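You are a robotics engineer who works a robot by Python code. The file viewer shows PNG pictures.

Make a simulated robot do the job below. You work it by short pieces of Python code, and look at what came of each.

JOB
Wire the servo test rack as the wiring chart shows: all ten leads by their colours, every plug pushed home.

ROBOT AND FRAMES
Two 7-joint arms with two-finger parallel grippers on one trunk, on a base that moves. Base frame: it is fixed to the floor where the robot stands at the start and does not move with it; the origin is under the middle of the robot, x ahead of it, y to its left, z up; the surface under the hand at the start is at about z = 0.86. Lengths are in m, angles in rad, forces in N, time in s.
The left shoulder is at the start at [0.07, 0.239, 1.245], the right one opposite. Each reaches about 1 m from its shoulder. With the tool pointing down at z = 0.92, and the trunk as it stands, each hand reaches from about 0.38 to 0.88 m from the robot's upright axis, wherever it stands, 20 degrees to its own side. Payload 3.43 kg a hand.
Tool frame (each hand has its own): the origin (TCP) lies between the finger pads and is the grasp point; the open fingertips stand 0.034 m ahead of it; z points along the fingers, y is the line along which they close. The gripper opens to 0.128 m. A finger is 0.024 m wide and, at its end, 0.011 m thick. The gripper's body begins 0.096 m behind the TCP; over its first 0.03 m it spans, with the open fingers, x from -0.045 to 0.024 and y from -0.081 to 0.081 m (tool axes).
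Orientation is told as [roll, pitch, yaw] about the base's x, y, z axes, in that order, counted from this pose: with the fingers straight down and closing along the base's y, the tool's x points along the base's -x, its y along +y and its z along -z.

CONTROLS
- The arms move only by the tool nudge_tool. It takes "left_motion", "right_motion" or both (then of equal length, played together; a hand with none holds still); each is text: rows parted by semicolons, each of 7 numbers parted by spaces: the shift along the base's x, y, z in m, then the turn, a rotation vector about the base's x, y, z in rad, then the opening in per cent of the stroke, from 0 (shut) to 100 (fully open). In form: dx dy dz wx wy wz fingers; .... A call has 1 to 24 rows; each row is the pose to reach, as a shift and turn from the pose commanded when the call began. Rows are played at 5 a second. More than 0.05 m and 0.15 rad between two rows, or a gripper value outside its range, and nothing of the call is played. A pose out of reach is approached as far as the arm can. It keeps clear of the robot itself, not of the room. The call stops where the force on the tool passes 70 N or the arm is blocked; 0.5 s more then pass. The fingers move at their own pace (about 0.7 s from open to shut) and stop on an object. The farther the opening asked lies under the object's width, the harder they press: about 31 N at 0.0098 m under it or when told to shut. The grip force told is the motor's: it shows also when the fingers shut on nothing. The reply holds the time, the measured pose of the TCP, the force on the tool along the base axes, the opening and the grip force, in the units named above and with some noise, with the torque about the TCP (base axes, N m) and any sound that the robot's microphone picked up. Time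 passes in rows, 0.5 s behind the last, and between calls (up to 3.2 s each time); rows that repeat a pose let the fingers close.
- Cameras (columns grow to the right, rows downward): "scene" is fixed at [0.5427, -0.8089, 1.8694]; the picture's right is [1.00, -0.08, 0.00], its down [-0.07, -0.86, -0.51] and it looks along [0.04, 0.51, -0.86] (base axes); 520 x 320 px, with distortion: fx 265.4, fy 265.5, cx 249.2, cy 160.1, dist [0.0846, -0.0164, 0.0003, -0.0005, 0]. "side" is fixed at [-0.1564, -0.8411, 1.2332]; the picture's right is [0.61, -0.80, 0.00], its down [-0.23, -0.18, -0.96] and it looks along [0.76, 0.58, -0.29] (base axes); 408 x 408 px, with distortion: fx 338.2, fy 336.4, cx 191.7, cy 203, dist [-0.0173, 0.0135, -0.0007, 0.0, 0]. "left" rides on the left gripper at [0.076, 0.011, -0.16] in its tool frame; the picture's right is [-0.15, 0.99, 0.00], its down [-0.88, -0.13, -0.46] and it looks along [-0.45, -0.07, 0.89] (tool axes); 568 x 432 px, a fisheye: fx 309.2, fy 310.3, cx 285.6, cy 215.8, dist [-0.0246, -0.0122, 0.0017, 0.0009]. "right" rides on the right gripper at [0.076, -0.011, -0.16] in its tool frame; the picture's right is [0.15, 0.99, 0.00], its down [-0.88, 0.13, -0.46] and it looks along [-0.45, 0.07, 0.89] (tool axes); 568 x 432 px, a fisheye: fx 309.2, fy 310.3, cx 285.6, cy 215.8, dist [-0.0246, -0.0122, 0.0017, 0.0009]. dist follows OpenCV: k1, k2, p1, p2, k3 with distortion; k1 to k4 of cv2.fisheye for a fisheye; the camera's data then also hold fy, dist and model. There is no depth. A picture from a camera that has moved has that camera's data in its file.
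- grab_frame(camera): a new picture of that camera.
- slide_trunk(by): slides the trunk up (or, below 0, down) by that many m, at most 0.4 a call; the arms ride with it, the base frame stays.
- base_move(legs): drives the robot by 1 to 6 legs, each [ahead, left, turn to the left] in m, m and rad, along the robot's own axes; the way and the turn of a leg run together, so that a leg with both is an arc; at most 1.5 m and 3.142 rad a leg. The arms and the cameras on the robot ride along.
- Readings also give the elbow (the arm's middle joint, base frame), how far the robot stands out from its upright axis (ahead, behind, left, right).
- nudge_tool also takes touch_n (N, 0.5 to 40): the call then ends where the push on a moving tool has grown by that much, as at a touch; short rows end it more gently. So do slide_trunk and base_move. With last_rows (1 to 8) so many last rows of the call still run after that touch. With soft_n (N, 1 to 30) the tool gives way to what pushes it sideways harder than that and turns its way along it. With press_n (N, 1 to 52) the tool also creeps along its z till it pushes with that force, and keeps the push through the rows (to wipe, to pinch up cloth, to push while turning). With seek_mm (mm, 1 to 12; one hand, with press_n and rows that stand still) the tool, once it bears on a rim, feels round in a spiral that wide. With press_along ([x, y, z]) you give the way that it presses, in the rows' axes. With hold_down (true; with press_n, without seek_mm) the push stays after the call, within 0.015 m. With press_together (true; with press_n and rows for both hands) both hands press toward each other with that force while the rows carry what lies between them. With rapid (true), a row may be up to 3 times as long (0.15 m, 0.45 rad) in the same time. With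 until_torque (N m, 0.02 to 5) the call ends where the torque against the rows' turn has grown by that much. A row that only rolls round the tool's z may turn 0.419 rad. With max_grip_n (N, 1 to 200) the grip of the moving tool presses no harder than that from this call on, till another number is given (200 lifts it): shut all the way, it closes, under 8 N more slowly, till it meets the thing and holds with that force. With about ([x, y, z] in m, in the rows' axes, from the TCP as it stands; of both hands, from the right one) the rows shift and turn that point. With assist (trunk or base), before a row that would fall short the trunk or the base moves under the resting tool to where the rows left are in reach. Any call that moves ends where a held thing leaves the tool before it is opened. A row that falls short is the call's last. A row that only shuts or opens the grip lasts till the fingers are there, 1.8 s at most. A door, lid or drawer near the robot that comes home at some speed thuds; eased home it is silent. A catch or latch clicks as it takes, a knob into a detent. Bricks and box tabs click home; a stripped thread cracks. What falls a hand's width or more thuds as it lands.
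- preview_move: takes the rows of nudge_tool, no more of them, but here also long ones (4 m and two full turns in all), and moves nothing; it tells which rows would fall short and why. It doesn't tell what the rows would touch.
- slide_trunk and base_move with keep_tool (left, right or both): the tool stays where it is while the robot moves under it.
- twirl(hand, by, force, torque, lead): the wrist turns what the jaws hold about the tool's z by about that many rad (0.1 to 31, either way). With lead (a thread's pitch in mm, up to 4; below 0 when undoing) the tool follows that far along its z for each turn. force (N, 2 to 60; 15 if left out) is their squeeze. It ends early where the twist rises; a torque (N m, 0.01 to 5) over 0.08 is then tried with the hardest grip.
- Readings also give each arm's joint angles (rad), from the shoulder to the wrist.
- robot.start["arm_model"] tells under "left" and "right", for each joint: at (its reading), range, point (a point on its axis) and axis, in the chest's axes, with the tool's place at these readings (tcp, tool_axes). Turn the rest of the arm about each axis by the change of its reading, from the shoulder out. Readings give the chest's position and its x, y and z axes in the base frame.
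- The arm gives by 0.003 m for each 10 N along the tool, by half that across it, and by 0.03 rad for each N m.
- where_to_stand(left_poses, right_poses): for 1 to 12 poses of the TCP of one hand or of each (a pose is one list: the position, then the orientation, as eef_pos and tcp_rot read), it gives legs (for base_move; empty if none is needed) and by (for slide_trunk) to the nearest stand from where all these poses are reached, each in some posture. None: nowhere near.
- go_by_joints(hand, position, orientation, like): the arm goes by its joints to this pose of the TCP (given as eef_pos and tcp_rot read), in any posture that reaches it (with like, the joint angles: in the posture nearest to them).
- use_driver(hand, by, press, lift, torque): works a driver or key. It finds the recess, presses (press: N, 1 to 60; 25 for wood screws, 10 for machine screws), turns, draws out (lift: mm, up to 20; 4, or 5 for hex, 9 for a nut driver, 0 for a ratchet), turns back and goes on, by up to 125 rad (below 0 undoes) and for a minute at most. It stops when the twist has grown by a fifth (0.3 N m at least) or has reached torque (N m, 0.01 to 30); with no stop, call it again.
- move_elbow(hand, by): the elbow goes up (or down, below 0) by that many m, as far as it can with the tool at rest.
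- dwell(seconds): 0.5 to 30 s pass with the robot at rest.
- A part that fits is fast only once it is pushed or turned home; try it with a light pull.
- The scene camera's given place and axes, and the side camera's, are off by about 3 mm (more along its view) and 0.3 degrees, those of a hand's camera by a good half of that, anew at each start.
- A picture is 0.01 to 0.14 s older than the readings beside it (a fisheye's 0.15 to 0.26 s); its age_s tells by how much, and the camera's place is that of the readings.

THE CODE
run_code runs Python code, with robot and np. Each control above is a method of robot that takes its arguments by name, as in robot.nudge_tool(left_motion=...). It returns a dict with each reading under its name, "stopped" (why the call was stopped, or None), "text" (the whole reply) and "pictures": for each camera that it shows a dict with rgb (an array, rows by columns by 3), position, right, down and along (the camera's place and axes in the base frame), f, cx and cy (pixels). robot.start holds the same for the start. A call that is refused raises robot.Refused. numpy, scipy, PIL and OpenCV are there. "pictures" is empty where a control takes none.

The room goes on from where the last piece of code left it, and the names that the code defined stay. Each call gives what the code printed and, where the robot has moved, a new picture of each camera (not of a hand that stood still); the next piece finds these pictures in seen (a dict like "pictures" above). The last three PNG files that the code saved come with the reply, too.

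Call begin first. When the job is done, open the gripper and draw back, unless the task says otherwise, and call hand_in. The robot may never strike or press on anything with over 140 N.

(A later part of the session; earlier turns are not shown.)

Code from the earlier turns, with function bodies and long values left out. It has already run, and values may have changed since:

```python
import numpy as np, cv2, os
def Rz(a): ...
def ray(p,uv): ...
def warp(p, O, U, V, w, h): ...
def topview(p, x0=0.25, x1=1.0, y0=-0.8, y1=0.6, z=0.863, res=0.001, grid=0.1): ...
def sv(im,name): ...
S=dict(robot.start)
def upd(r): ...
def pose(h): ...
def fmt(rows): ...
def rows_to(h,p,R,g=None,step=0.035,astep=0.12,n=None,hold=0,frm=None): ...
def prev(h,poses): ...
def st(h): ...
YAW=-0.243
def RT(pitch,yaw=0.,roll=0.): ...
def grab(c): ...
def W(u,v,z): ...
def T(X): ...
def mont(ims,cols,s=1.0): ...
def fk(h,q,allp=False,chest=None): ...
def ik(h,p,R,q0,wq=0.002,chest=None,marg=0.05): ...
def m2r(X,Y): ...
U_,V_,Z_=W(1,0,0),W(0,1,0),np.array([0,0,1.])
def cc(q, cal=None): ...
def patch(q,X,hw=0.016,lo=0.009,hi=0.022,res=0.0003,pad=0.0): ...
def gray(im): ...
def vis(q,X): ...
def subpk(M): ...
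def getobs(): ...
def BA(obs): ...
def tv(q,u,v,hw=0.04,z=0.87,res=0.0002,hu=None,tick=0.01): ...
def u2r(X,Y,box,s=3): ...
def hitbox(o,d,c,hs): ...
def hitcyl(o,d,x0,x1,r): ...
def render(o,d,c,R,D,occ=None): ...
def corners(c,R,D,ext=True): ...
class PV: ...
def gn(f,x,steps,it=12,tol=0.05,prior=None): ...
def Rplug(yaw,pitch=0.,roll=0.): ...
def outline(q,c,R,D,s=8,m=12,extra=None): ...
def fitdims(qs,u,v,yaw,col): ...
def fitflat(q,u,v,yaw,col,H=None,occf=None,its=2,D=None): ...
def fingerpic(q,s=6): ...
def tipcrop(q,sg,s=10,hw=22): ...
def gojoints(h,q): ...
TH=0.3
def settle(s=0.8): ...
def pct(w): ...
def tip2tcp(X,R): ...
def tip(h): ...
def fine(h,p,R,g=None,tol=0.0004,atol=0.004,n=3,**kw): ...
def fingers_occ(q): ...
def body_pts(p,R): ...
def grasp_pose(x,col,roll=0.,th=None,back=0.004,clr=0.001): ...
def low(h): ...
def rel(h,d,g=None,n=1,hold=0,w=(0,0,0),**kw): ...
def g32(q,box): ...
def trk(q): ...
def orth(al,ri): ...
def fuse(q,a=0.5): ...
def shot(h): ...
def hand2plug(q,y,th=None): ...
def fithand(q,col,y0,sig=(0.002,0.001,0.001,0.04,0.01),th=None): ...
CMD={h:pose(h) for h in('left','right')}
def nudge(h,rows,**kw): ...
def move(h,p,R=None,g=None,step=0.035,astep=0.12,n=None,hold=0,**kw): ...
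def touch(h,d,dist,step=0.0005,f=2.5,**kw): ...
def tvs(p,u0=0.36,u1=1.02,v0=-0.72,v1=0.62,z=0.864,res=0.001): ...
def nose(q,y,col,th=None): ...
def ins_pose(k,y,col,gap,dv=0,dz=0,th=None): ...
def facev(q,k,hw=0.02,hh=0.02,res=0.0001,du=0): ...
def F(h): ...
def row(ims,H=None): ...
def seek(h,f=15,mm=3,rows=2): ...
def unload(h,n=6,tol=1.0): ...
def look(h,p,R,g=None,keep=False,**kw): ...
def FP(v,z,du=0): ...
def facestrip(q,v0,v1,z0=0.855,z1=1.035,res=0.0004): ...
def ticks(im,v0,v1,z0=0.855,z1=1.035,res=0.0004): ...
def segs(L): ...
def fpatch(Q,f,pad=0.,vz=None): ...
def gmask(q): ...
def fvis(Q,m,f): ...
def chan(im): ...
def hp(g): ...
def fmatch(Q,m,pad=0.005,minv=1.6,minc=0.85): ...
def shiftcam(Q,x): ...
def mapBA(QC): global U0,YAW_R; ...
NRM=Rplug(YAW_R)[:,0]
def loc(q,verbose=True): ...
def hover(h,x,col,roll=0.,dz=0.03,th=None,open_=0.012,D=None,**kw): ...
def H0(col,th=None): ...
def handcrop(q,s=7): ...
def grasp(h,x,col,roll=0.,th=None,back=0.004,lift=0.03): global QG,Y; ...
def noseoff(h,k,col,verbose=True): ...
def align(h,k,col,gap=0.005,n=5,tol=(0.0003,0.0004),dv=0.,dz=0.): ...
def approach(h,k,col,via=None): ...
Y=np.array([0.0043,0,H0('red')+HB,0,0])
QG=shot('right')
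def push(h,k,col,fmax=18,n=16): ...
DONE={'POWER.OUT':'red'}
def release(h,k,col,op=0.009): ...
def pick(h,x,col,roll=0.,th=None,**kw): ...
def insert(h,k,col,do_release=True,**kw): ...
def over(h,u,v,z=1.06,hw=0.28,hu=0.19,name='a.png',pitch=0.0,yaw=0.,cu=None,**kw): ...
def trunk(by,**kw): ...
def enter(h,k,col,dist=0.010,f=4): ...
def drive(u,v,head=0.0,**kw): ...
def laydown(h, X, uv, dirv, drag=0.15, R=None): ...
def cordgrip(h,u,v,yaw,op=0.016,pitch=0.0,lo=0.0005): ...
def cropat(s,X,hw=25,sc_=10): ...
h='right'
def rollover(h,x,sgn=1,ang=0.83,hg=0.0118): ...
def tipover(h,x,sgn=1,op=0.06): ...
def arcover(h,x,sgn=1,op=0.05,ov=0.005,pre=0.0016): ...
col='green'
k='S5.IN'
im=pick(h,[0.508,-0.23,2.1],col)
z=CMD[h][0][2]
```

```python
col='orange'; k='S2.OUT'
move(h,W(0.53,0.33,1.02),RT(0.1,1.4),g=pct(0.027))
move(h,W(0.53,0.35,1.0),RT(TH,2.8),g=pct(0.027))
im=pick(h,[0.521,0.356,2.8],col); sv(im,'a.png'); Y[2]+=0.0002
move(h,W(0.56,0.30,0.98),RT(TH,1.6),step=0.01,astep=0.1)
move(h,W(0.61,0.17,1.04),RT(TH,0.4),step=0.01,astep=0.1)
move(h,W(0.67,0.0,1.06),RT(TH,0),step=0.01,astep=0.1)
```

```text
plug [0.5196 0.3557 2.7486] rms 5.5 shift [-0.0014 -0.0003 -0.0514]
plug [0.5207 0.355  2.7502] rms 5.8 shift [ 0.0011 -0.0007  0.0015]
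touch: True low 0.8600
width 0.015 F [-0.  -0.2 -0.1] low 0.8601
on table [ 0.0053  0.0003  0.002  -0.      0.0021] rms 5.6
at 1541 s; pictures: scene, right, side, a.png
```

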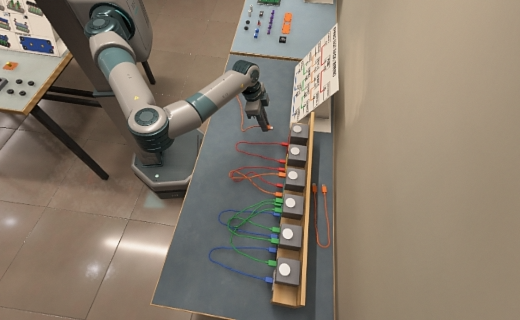

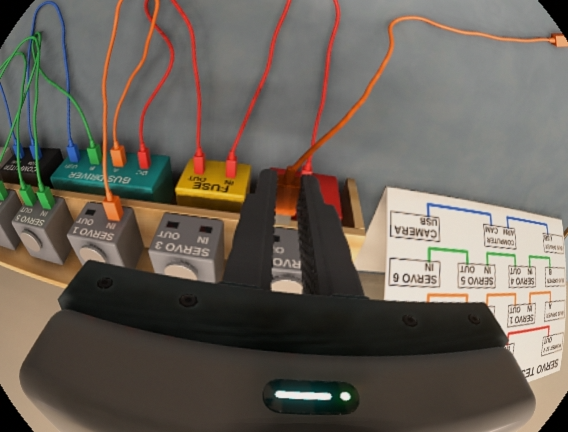

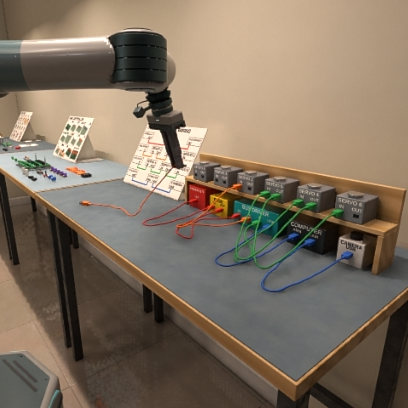

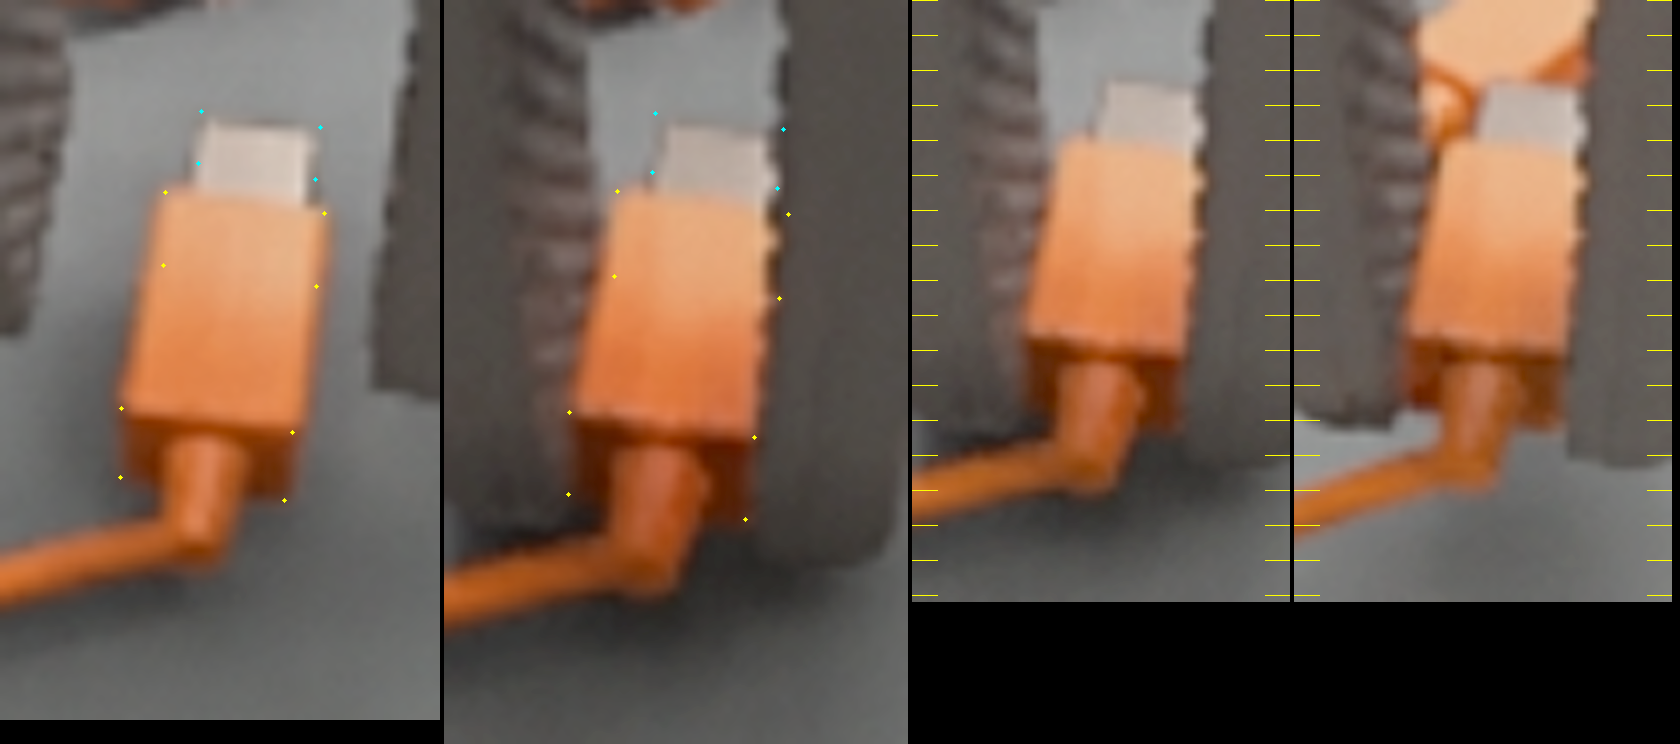

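```python
approach(h,k,col)
e,Q=align(h,k,col,tol=(0.0004,0.0005))
sv(row([handcrop(QG),handcrop(Q)]),'b.png')
```

```text
loc n=22 rms=0.09 tip shift mm [ 0.2 -0.5  0.3] sd [0.16 0.06 0.12]
  nose mm [-12.2    0.37  -1.14] ang [-0.001 -0.003 -0.005] F [ 0.2 -0.  -0.5]
loc n=23 rms=0.09 tip shift mm [-0.1 -0.1 -0.3] sd [0.09 0.05 0.08]
  nose mm [-4.96 -0.61  0.85] ang [-0.001 -0.003 -0.005] F [ 0.   0.3 -0.2]
loc n=24 rms=0.08 tip shift mm [ 0.2  0.1 -0.2] sd [0.09 0.05 0.08]
  nose mm [-5.08 -0.29 -0.28] ang [-0.001 -0.003 -0.004] F [-0.   0.2 -0.1]
at 1548 s; pictures: scene, right, side, b.png
```

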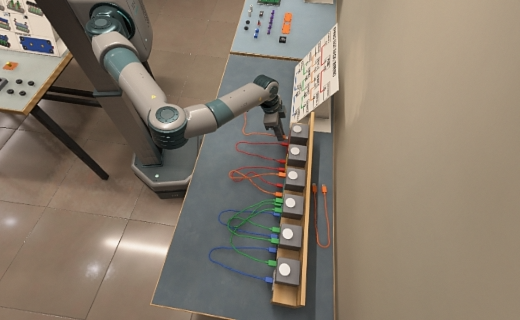

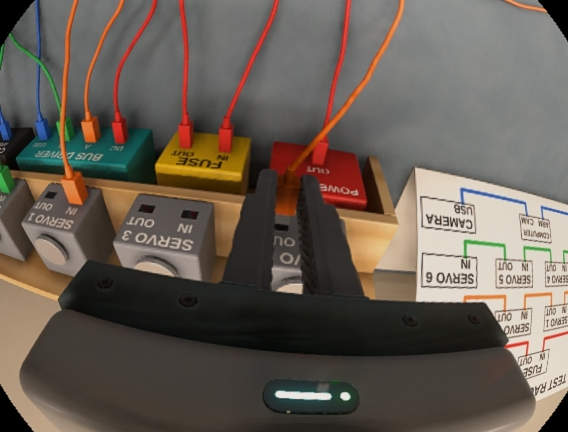

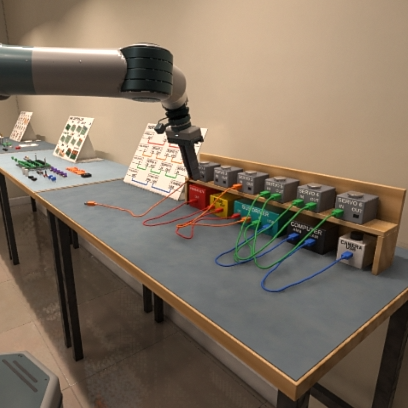

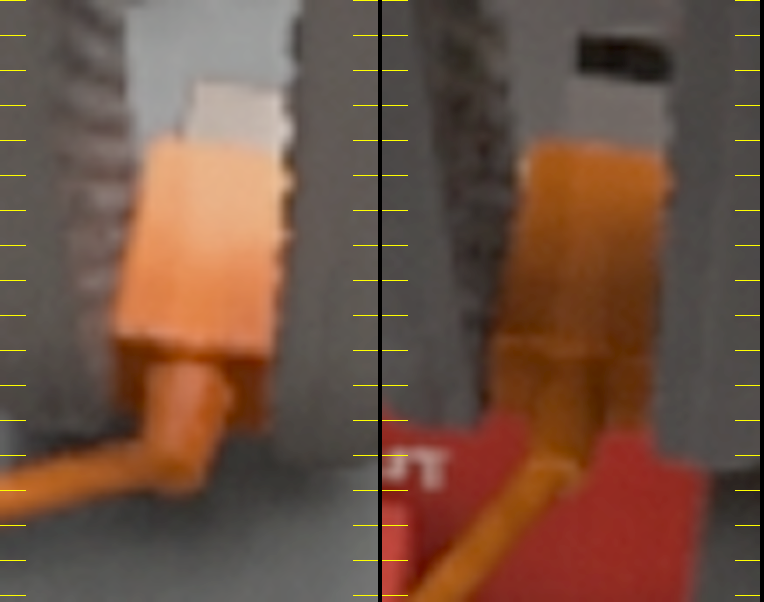

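```python
sv(insert(h,k,col,tol=(0.0004,0.0005)),'b.png')
if k in DONE:
    rel(h,0.03*Z_-0.04*NRM,n=3)
    move(h,W(0.62,0.1,1.08),RT(0.1,0))
    q=over(h,0.57,0.24,z=1.02,hw=0.2,hu=0.12,cu=0.53)
```

```text
loc n=24 rms=0.08 tip shift mm [ 0.2  0.1 -0.3] sd [0.09 0.05 0.08]
  nose mm [-5.06 -0.29 -0.24] ang [-0.001 -0.003 -0.004] F [-0.   0.2 -0.4]
enter stopped: False None
loc n=22 rms=0.09 tip shift mm [ 1.1 -0.6 -0.4] sd [0.09 0.05 0.08]
  nose mm [ 3.69 -0.09  0.  ] ang [-0.002  0.001 -0.007] F [-3.9 -1.1 -0. ]
  push 0 [5.8 1.1 0.3] [-2.7 -0.5  0.5]
  push 1 [6.1 1.2 0.2] [-4.   0.5 -0.1]
  push 2 [ 6.6 -0.5  0.7] [-6.1 -1.4  0.5]
  push 3 [7.9 0.9 0.6] [-8.3 -1.1  1.7]
  push 4 [10.7 -0.2 -1. ] [-10.8  -1.3   0.9]
>> heard: snap
  push 5 [10.4  0.   1.1] [-8.2 -1.9  1.7]
  push 6 [13.6  1.3 -0.3] [-8.5 -1.1  0.5]
  push 7 [13.7  1.2 -0.4] [-12.6  -1.1   1.3]
  push 8 [13.8  1.1 -0.3] [-15.9  -1.3   0.8]
loc n=23 rms=0.10 tip shift mm [-0.2 -1.1  0.3] sd [0.08 0.04 0.07]
  nose mm [12.69 -0.13 -0.15] ang [-0.003  0.013 -0.005] F [-15.9  -1.3   0.8]
loc n=24 rms=0.10 tip shift mm [-0.4 -0.   0.5] sd [0.07 0.04 0.07]
  nose mm [12.65 -0.16 -0.05] ang [-0.001 -0.004 -0.004] F [-0.1 -0.4  0. ]
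  pull [ 2.4 -0.5 -0.3] gave 0.00 mm
  rest [ 0.8 -0.5  0.3]
  open 0.0241 [ 0.1 -0.1 -0. ]
at 1578 s; pictures: scene, right, side, b.png, a.png
```

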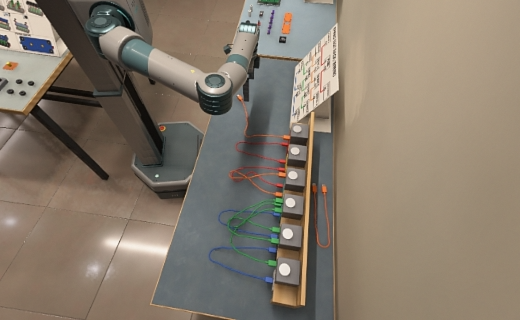

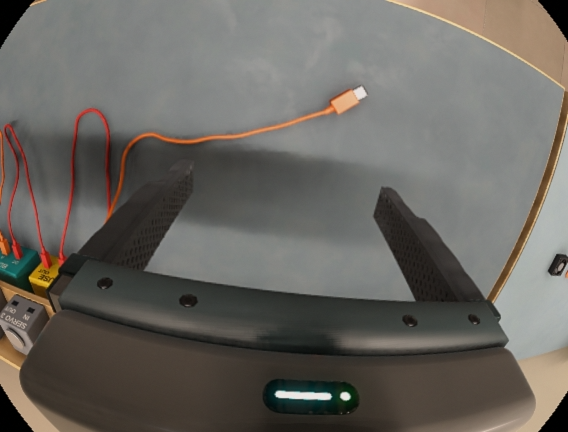

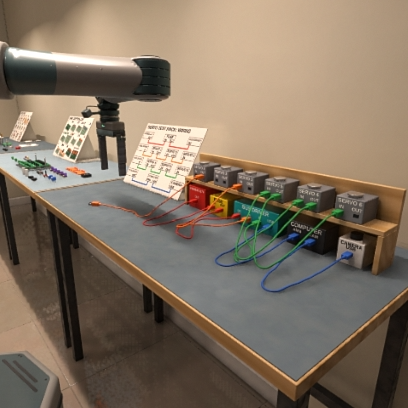

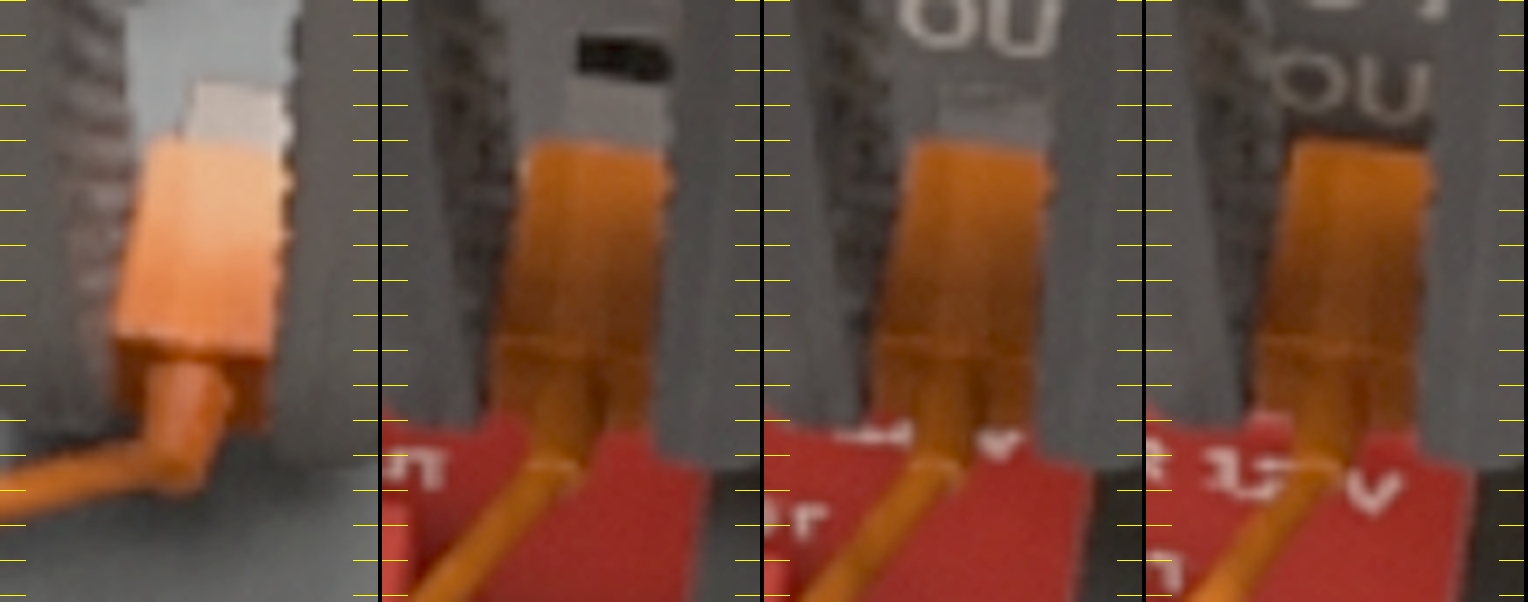

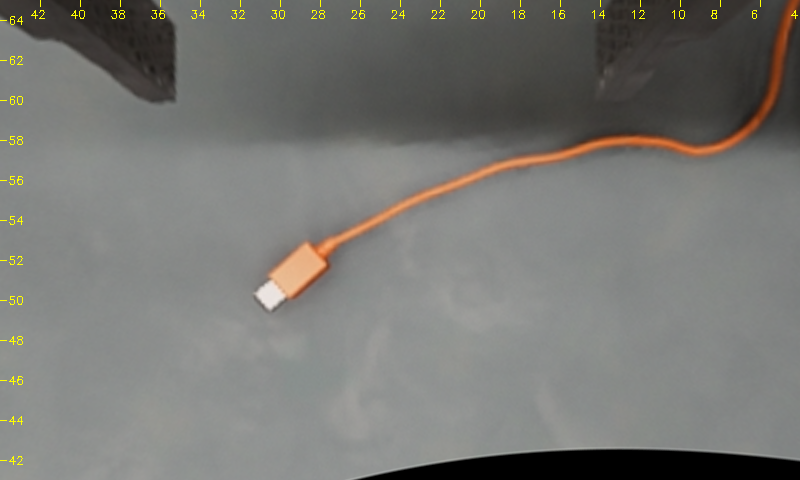

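```python
k='S3.IN'
move(h,W(0.525,0.28,1.0),RT(TH,2.32),g=pct(0.027))
im=pick(h,[0.515,0.291,2.32],col); sv(im,'a.png'); Y[2]+=0.0002
move(h,W(0.52,0.2,1.0),RT(TH,1.9),step=0.012)
move(h,W(0.55,0.02,1.07),RT(TH,0.9),step=0.012)
move(h,W(0.67,-0.072,1.06),RT(TH,0),step=0.012)
approach(h,k,col)
sv(insert(h,k,col,tol=(0.0004,0.0005)),'b.png')
if k in DONE: rel(h,0.03*Z_-0.04*NRM,n=3)
```

```text
plug [0.5149 0.2899 2.2719] rms 3.9 shift [-0.0001 -0.0011 -0.0481]
plug [0.514  0.2911 2.2747] rms 4.8 shift [-0.0009  0.0012  0.0028]
touch: True low 0.8596
width 0.0149 F [ 0.2 -0.1  0. ] low 0.8599
on table [ 0.0049  0.0003  0.002  -0.      0.0138] rms 4.9
loc n=24 rms=0.08 tip shift mm [ 0.6 -0.5 -0.4] sd [0.05 0.06 0.06]
  nose mm [-13.17   0.18  -0.05] ang [-0.002 -0.004 -0.007] F [ 0.3  0.1 -0.6]
loc n=24 rms=0.08 tip shift mm [ 0.5 -0.8  0.6] sd [0.05 0.06 0.05]
  nose mm [-4.23 -0.67  0.25] ang [-0.002 -0.004 -0.007] F [-0.  -0.1  0.1]
loc n=23 rms=0.08 tip shift mm [ 0.1 -0.7  0.2] sd [0.05 0.06 0.05]
  nose mm [-5.5   0.17  0.14] ang [-0.003 -0.004 -0.007] F [ 0.2  0.4 -0.4]
enter stopped: False None
loc n=26 rms=0.09 tip shift mm [-0.5 -1.1 -0.2] sd [0.05 0.05 0.05]
  nose mm [ 3.3  -0.17 -0.05] ang [-0.004  0.    -0.008] F [-3.4 -0.5  0.1]
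  push 0 [6.1 0.9 1.2] [-3.2 -1.2 -0.3]
  push 1 [6.5 0.9 1.2] [-4.  -0.6 -0.1]
  push 2 [ 5.5 -0.4  0. ] [-5.6 -0.7  0.1]
  push 3 [7.9 0.2 1.3] [-8.4 -0.1  0.7]
  push 4 [9.4 1.3 0.4] [-10.6  -0.4   1.9]
>> heard: snap
  push 5 [10.6  1.1 -0.3] [-8.4 -1.   1.2]
  push 6 [10.9 -0.  -0. ] [-8.6 -0.5  0.3]
  push 7 [11.1 -0.1 -0. ] [-11.9  -0.4   1.2]
  push 8 [11.1 -0.1 -0.1] [-15.2  -0.1   1.1]
loc n=25 rms=0.10 tip shift mm [0.9 0.1 0.5] sd [0.04 0.05 0.05]
  nose mm [12.4  -0.18 -0.12] ang [-0.005  0.012 -0.006] F [-15.2  -0.1   1.1]
loc n=25 rms=0.09 tip shift mm [ 0.8 -0.5 -0. ] sd [0.04 0.05 0.05]
  nose mm [12.34 -0.18 -0.02] ang [-0.002 -0.004 -0.006] F [ 0.4 -0.1  0.3]
  pull [ 2.3 -0.1  0.3] gave 0.01 mm
  rest [-1.3 -0.1  0.5]
  open 0.0238 [-0.4  0.2 -0.2]
at 1634 s; pictures: scene, right, side, a.png, b.png
```

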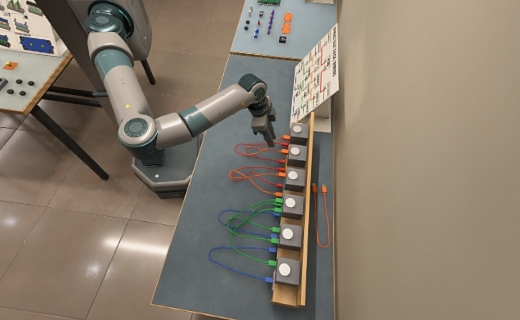

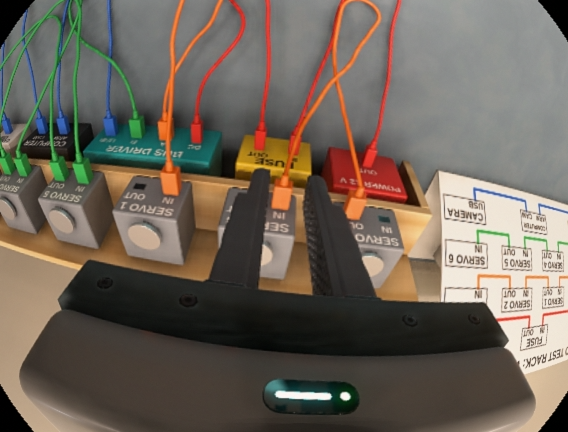

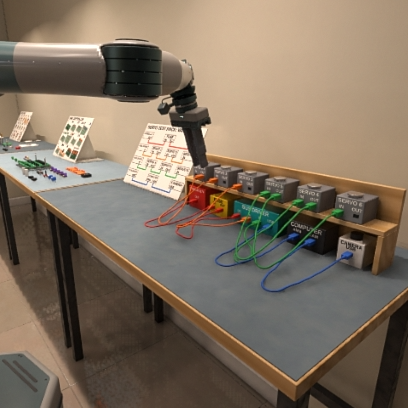

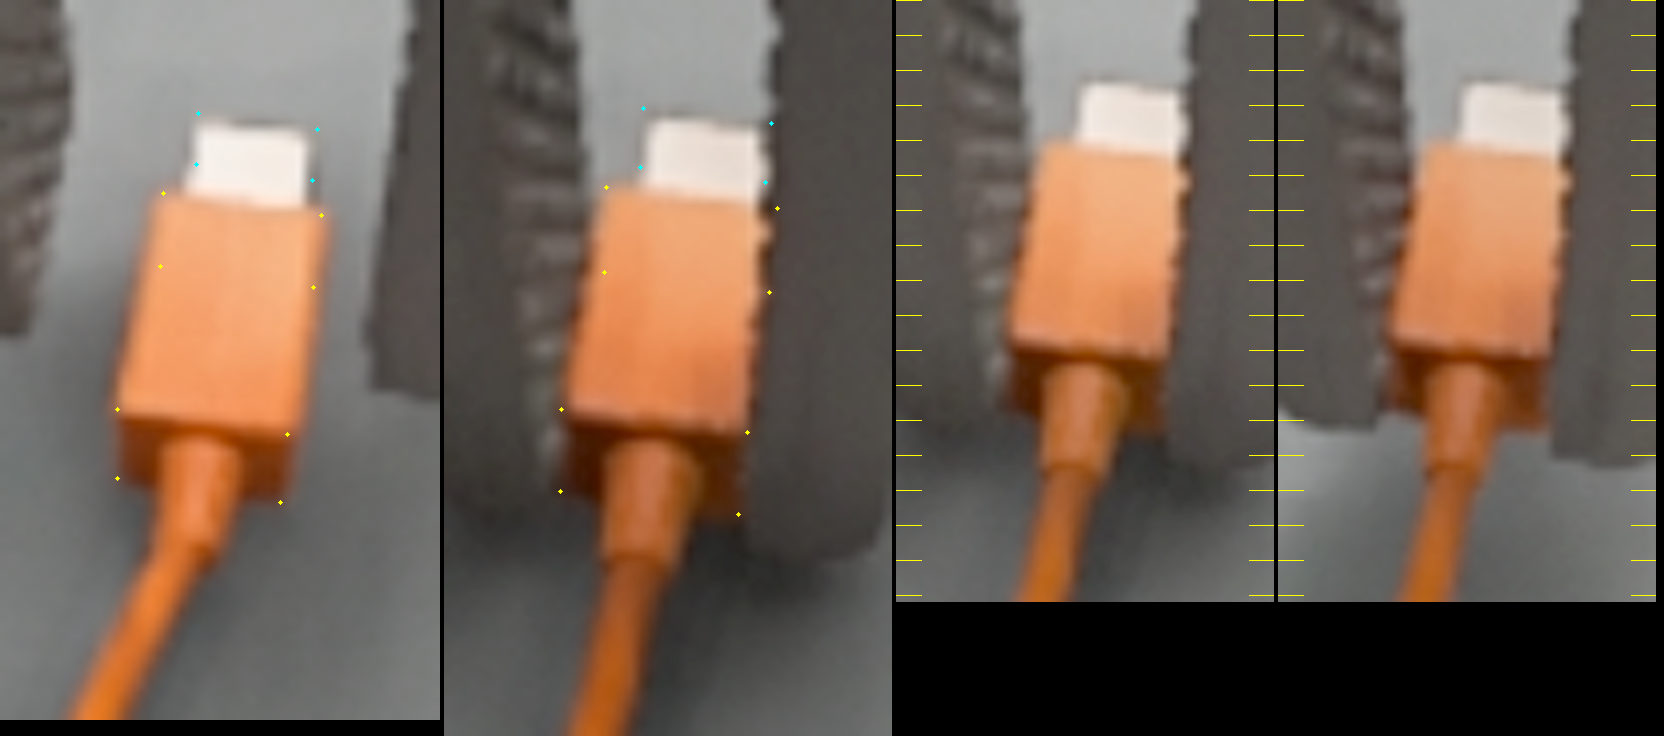

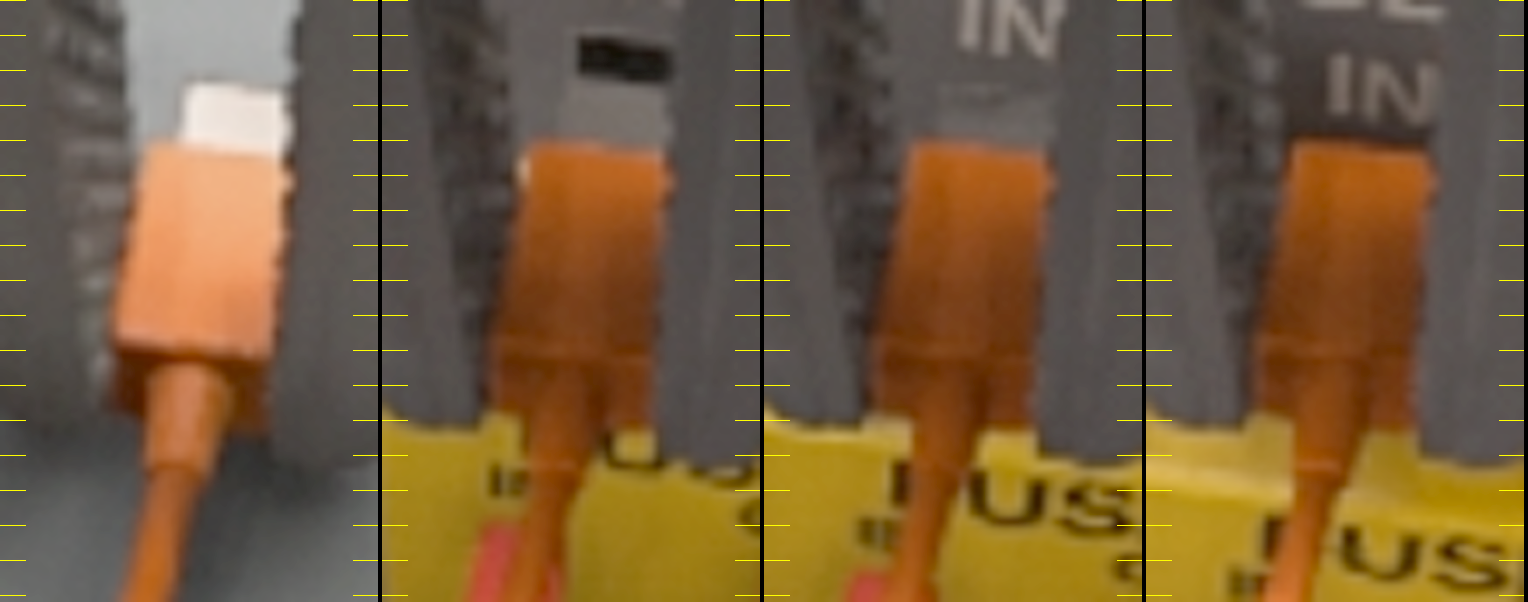

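```python
move(h,W(0.62,-0.02,1.16),RT(0.2,0),g=100)
drive(0.0,-0.1)
print(S['stands out'],S['chest position'],S['trunk travel left (down, up)'])
print(T(np.array(S['chest position'])),T(pose('left')[0]),T(np.array(S['left_elbow'])),T(np.array(S['right_elbow'])))
print(T(CMD[h][0]))
print(prev(h,[(W(0.8,-0.3,1.2),RT(0.5,0)),(W(0.88,-0.3,1.2),RT(0.5,0)),(W(0.92,-0.3,1.15),RT(0.5,0))]))
print(robot.where_to_stand(right_poses=[list(W(0.93,-0.385,0.895))+[0,0,YAW]]))
```

```text
base uv [-0.0074 -0.096 ] heading -0.004
[0.565, 0.299, 0.728, 0.719] [-0.0213, -0.0941, 1.3011] [-0.782, 0.158]
[ 0.002  -0.0965  1.3011] [0.3015 0.4796 1.2512] [0.0016 0.5775 1.3623] [ 0.3681 -0.6659  1.3046]
[ 0.6181 -0.4038  1.1593]
every row is in reach
{'stopped': None, 'text': 'legs: [[0.225, -0.075, 0.0]]\nby: 0.0', 'legs': [[0.225, -0.075, 0.0]], 'by': 0.0, 'pictures': {}}
at 1638 s; pictures: scene, right, left, side
```

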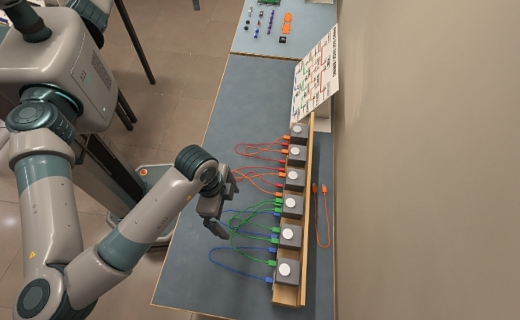

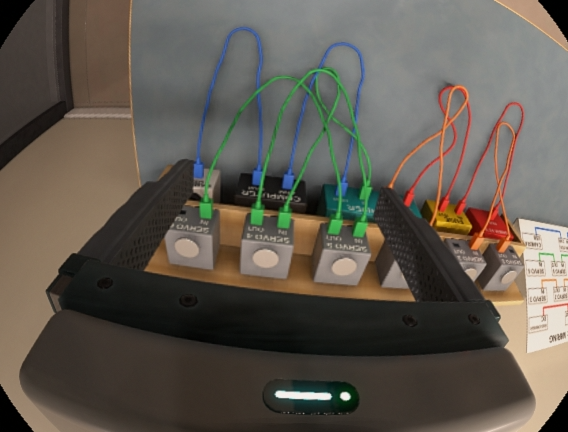

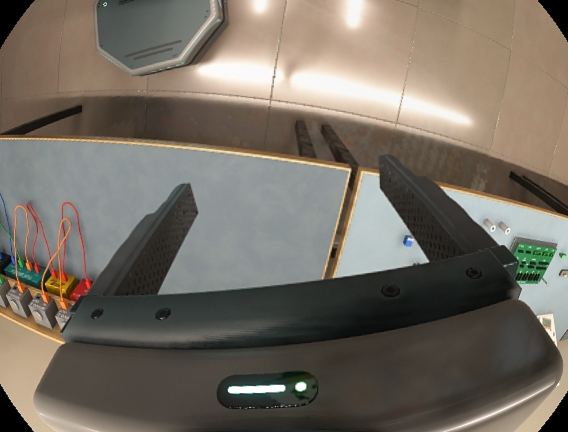

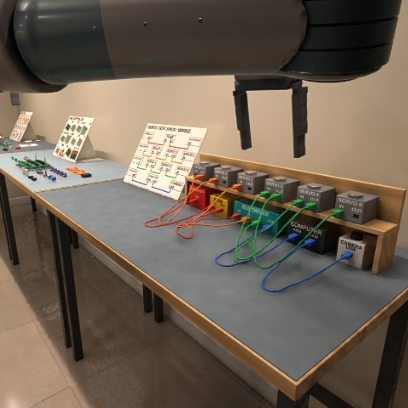

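```python
s=grab('scene')
def tvs(s,u,v,hw,hu,z,res=0.001,tick=0.02):
    w=int(2*hw/res);hh=int(2*hu/res)
    im=warp(s,W(u+hu,v+hw,z),-V_*res,-U_*res,w,hh).copy()
    for b in np.arange(np.ceil((v-hw)/0.05),(v+hw)/0.05)*0.05:
        i=int(round((v+hw-b)/res)); cv2.line(im,(i,0),(i,6),(255,255,0),1); cv2.putText(im,'%d'%round(b*100),(i-10,18),0,0.38,(255,255,0),1)
    for a in np.arange(np.ceil((u-hu)/tick),(u+hu)/tick)*tick:
        j=int(round((u+hu-a)/res)); cv2.line(im,(0,j),(6,j),(255,255,0),1); cv2.putText(im,'%d'%round(a*100),(8,j+4),0,0.38,(255,255,0),1)
    return im
sv(tvs(s,0.92,-0.3,0.45,0.18,0.862,res=0.0006),'a.png')
print(T(np.array(s['position'])))
for du,dv in [(0,0),(0.05,-0.07),(0.1,-0.07),(0.15,-0.07)]:
    o=W(-du,-dv,0)
    print(du,dv,prev(h,[(W(0.8,-0.385,1.2)+o,RT(0,0)),(W(0.94,-0.385,1.15)+o,RT(0,0)),(W(0.94,-0.385,0.895)+o,RT(0,0)),(W(0.94,-0.385,1.35)+o,RT(0,0))])[:160])
```

```text
[ 0.7214 -0.6546  1.8694]
0 0 right hand would fall short: row 2, 3, 4 (row 2: the arm is stretched; short by 0.063 m and 0.0 rad; no clear posture reaches the last pose from here; it does w
0.05 -0.07 right hand would fall short: row 2, 3, 4 (row 2: the arm is stretched; short by 0.003 m and 0.0 rad; no clear posture reaches the last pose from here; it does w
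0.1 -0.07 right hand would fall short: row 4 (row 4: the arm is stretched; short by 0.003 m and 0.0 rad; the last pose is in reach with the trunk moved by 0.05 m; with as
0.15 -0.07 every row is in reach
at 1638 s; pictures: scene, side, a.png
```

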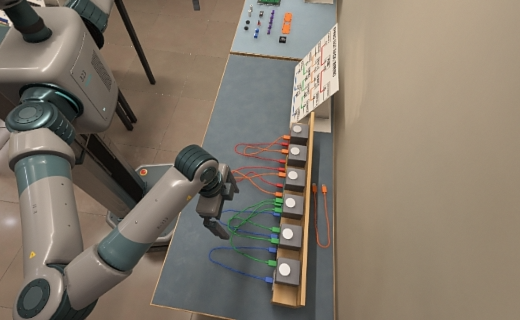

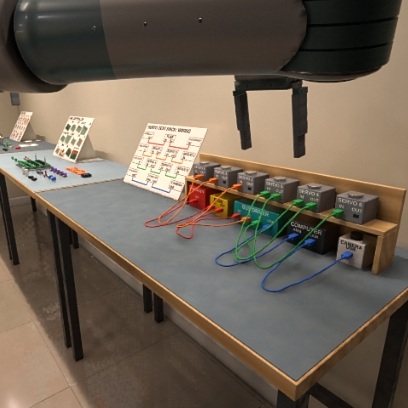

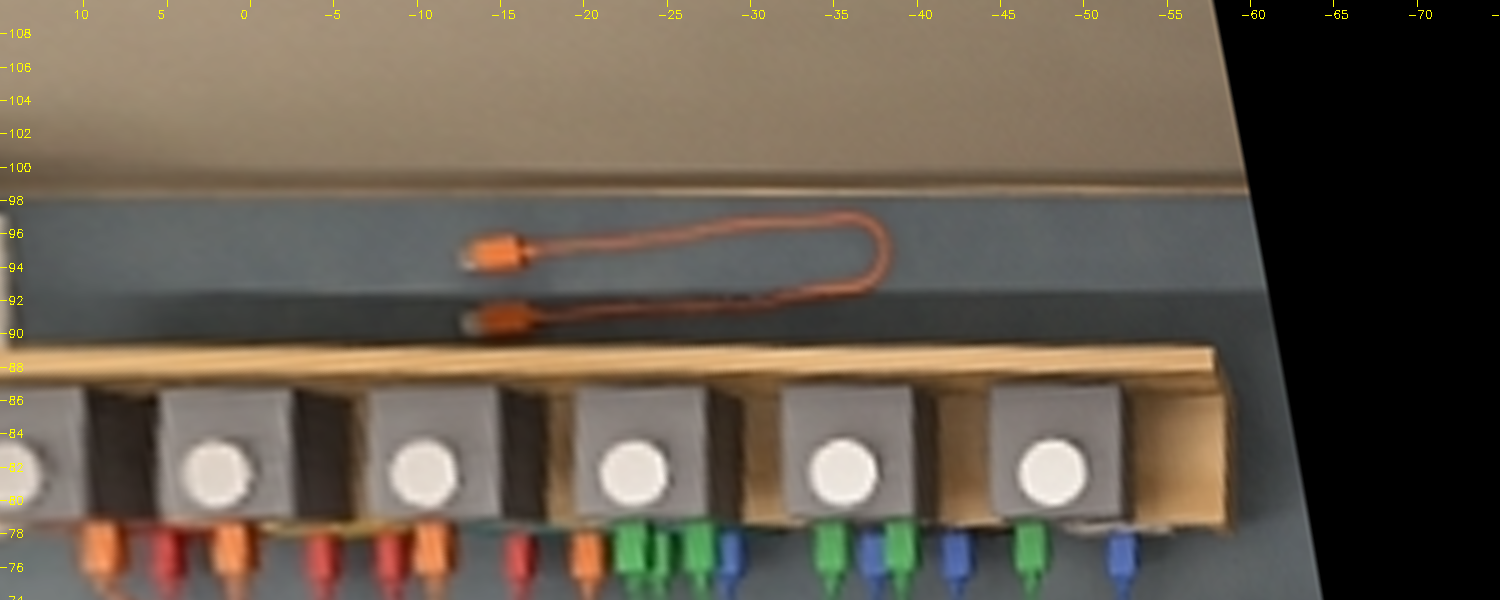

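```python
q=look(h,W(0.72,-0.70,1.15),RT(0.25,0),g=pct(0.02))
sv(tvs(cc(q),0.95,-0.95,0.5,0.3,0.0,res=0.001,tick=0.02),'a.png')
sd=grab('side')
sv(cv2.resize(q['rgb'],None,fx=2.5,fy=2.5,interpolation=cv2.INTER_CUBIC),'b.png')
print(T(np.array(sd['position'])))
```

```text
[ 0.0506 -0.854   1.2332]
at 1642 s; pictures: scene, right, side, a.png, b.png
```

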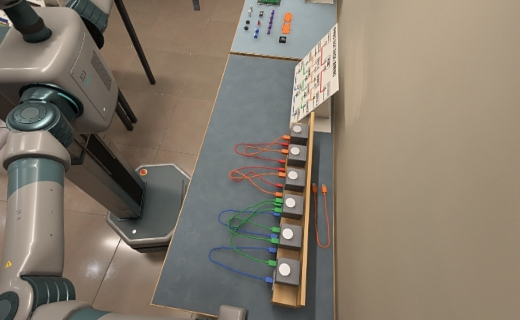

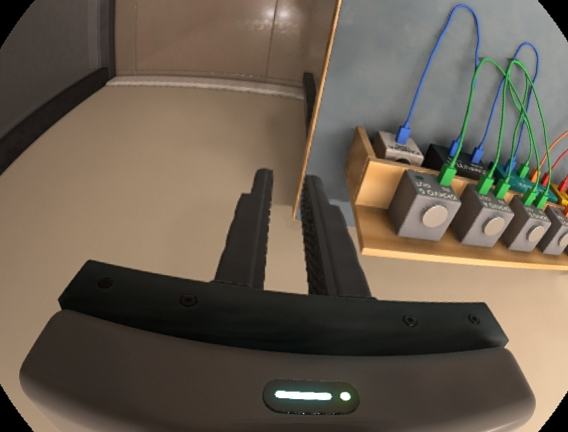

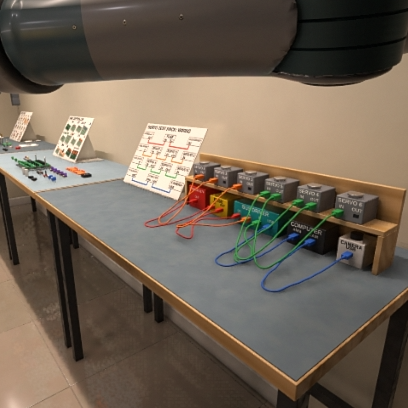

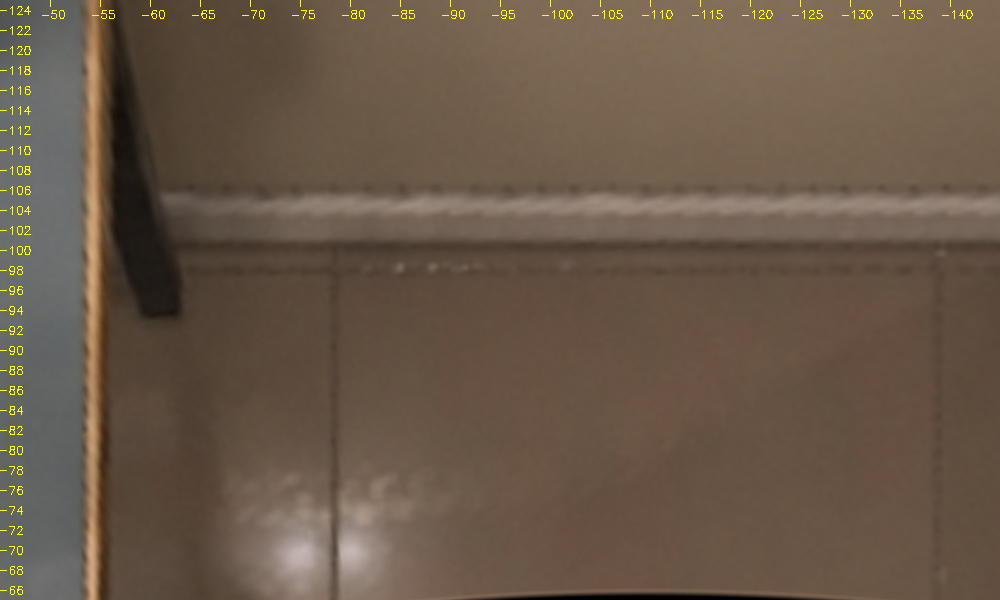

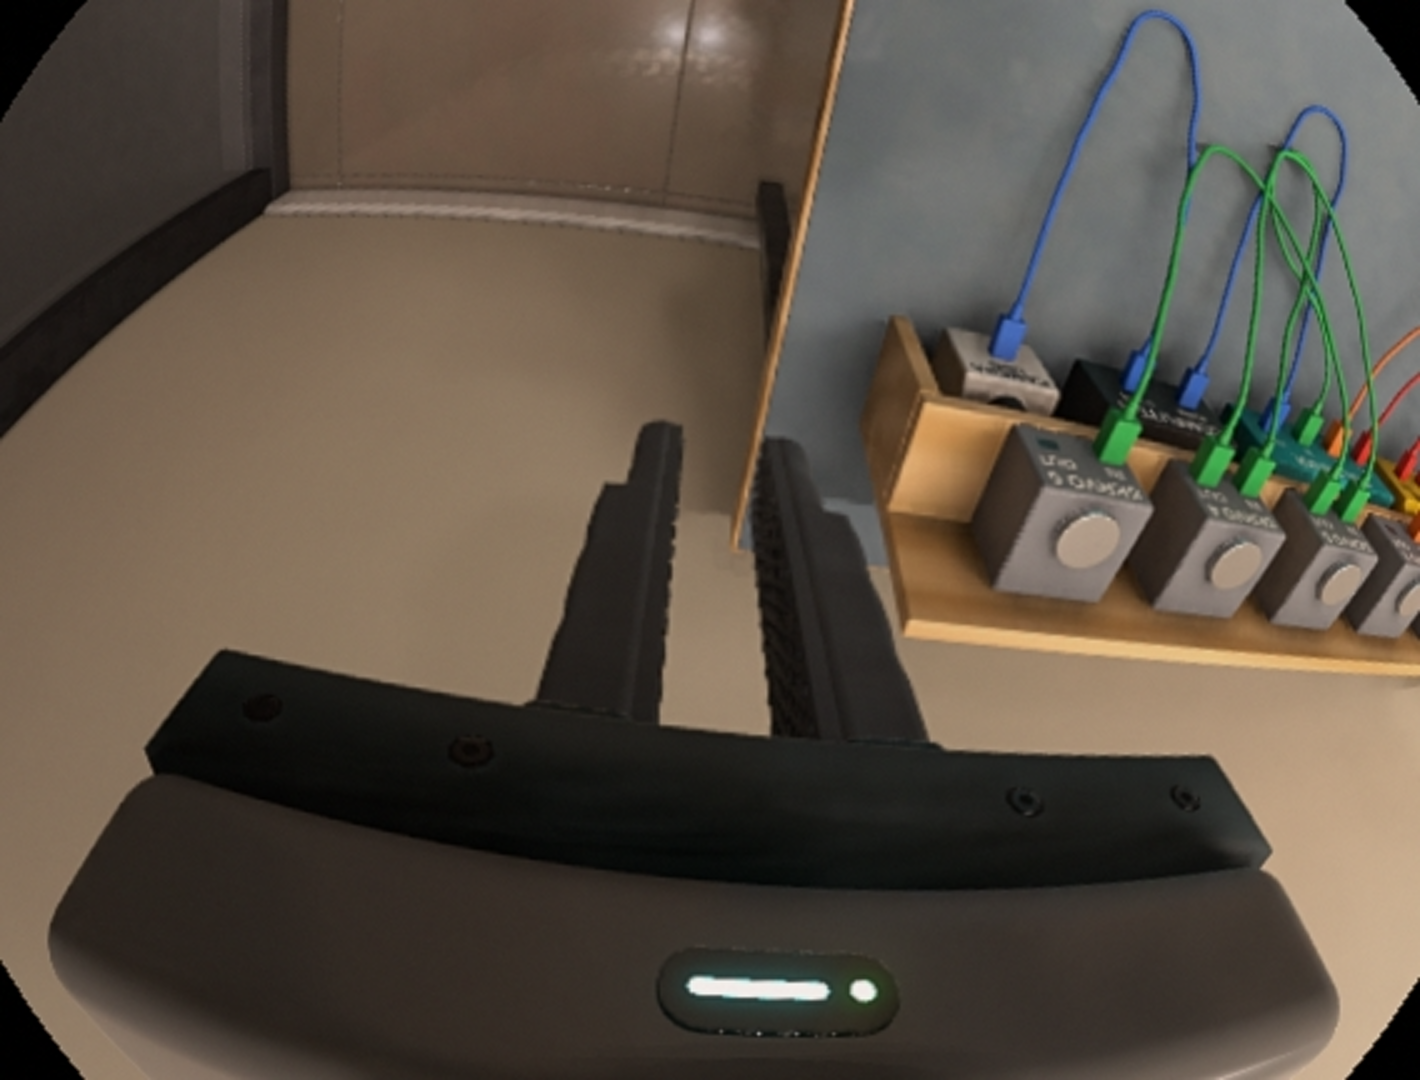

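```python
Q=cc(q); p,R=q['tcp']
for uv in [(89,260),(485,303),(58,299),(508,340),(20,375),(535,405)]:
    d=R.T@ray(Q,np.array([uv],float))[0]; c=R.T@(Q['position']-p); t=(0.024-c[0])/d[0]; print(uv,(c+t*d).round(4))
Pm=W(0.50,-0.36,0.93); cs=T(np.array(sd['position'])); az=np.arctan2(-0.36-cs[1],0.5-cs[0]); print(az)
move(h,W(0.55,-0.5,1.1),RT(0,0))
ims=[]
for yw in [az,az+np.pi/2]:
    move(h,Pm,RT(0,yw),hold=2); settle(0.5); s=grab('side'); p,R=pose(h)
    ex=Rz(YAW+az)@np.array([0,-1.,0])
    im=warp(s,p+Z_*0.36-ex*0.15,ex*0.0005,-Z_*0.0005,600,840).copy()
    for a in range(-14,15,2):
        i=300+a*20; cv2.line(im,(i,0),(i,840),(255,255,0) if a==0 else (120,160,160),1) if a%4==0 else None; cv2.putText(im,str(a),(i-8,12),0,0.35,(255,255,0),1)
    for b in range(-4,36,2):
        j=720-b*20; cv2.line(im,(0,j),(12,j),(255,255,0),1); cv2.putText(im,str(b),(14,j+4),0,0.38,(255,255,0),1)
    ims.append(im)
sv(row(ims),'a.png')
```

```text
(89, 260) [ 0.024  -0.0615 -0.0992]
(485, 303) [ 0.024   0.0622 -0.0992]
(58, 299) [ 0.024  -0.0618 -0.117 ]
(508, 340) [ 0.024   0.0622 -0.1167]
(20, 375) [ 0.024  -0.059  -0.1416]
(535, 405) [ 0.024   0.0592 -0.1415]
0.8326343373854816
at 1652 s; pictures: scene, right, side, a.png
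```

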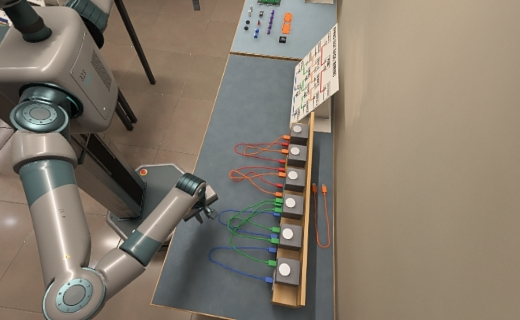

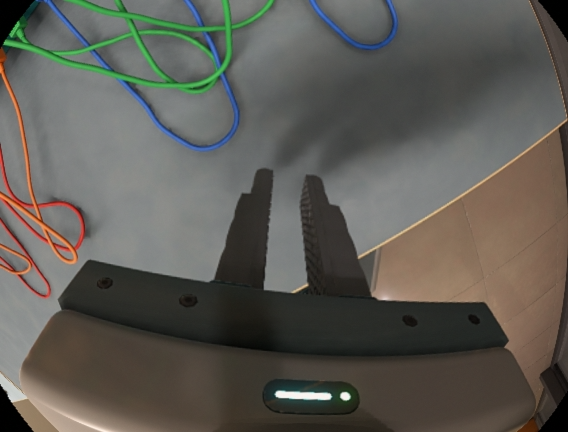

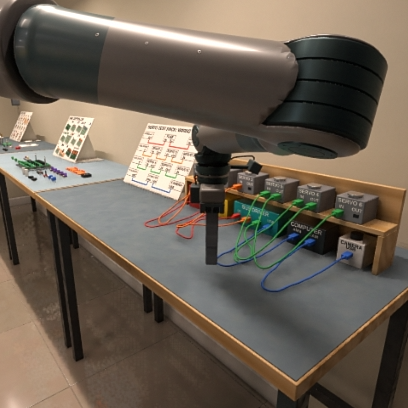

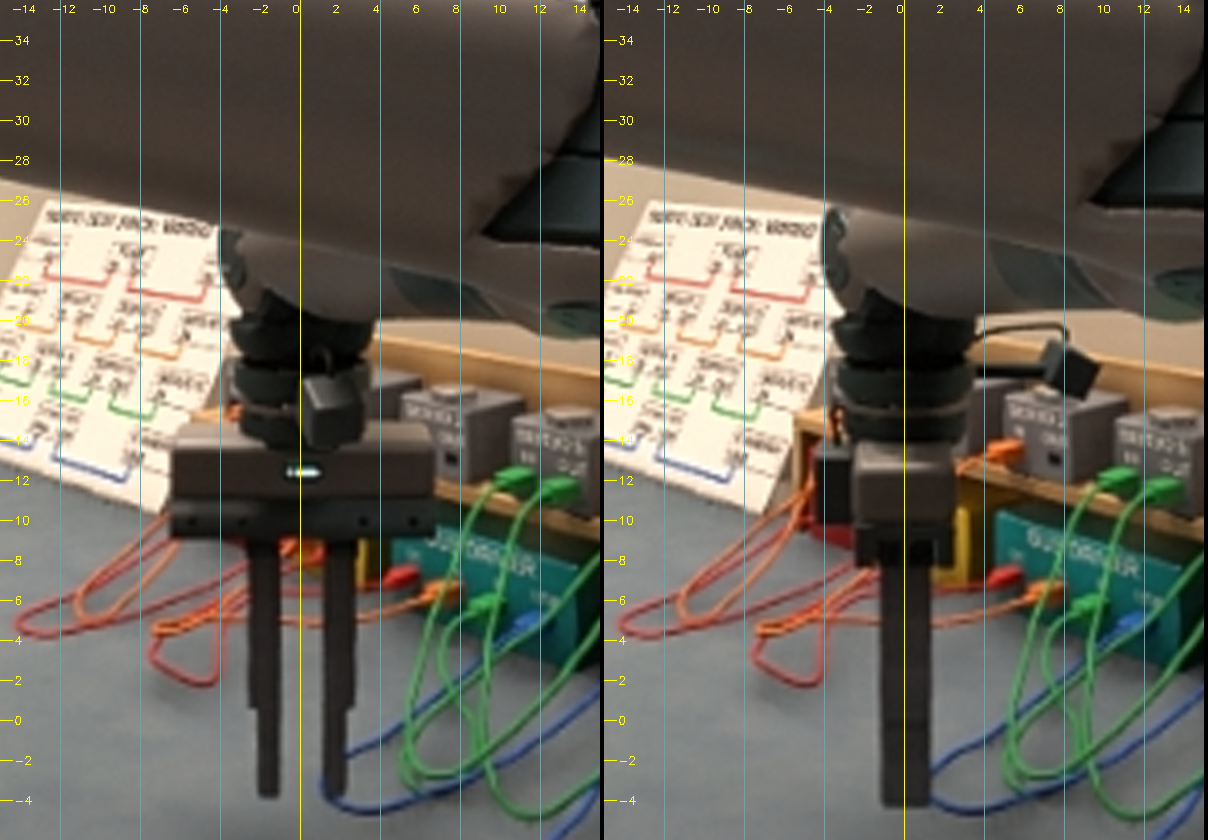

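```python
move(h,W(0.55,-0.40,1.08),RT(0,1.2),g=pct(0.027))
move(h,W(0.56,-0.42,1.22),RT(0,1.17))
drive(0.085,0.0,head=0.4)
print(T(CMD[h][0]),T(np.array(S['right_elbow'])),T(np.array(S['left_elbow'])),T(pose('left')[0]))
Rv=RT(0,np.pi/2)
print(prev(h,[(W(0.85,-0.148,1.2),Rv),(W(0.94,-0.148,1.12),Rv),(W(0.948,-0.148,0.894),Rv),(W(0.93,-0.2,1.25),RT(0.3,1.2)),(W(0.93,-0.25,1.40),RT(0.7,0.2))]))
```

```text
base uv [0.0658 0.0129] heading 0.407
[ 0.715  -0.0611  1.2199] [ 0.638  -0.3567  1.3143] [-0.1939  0.6329  1.3603] [0.1205 0.6636 1.2501]
every row is in reach
at 1659 s; pictures: scene, right, left, side
```

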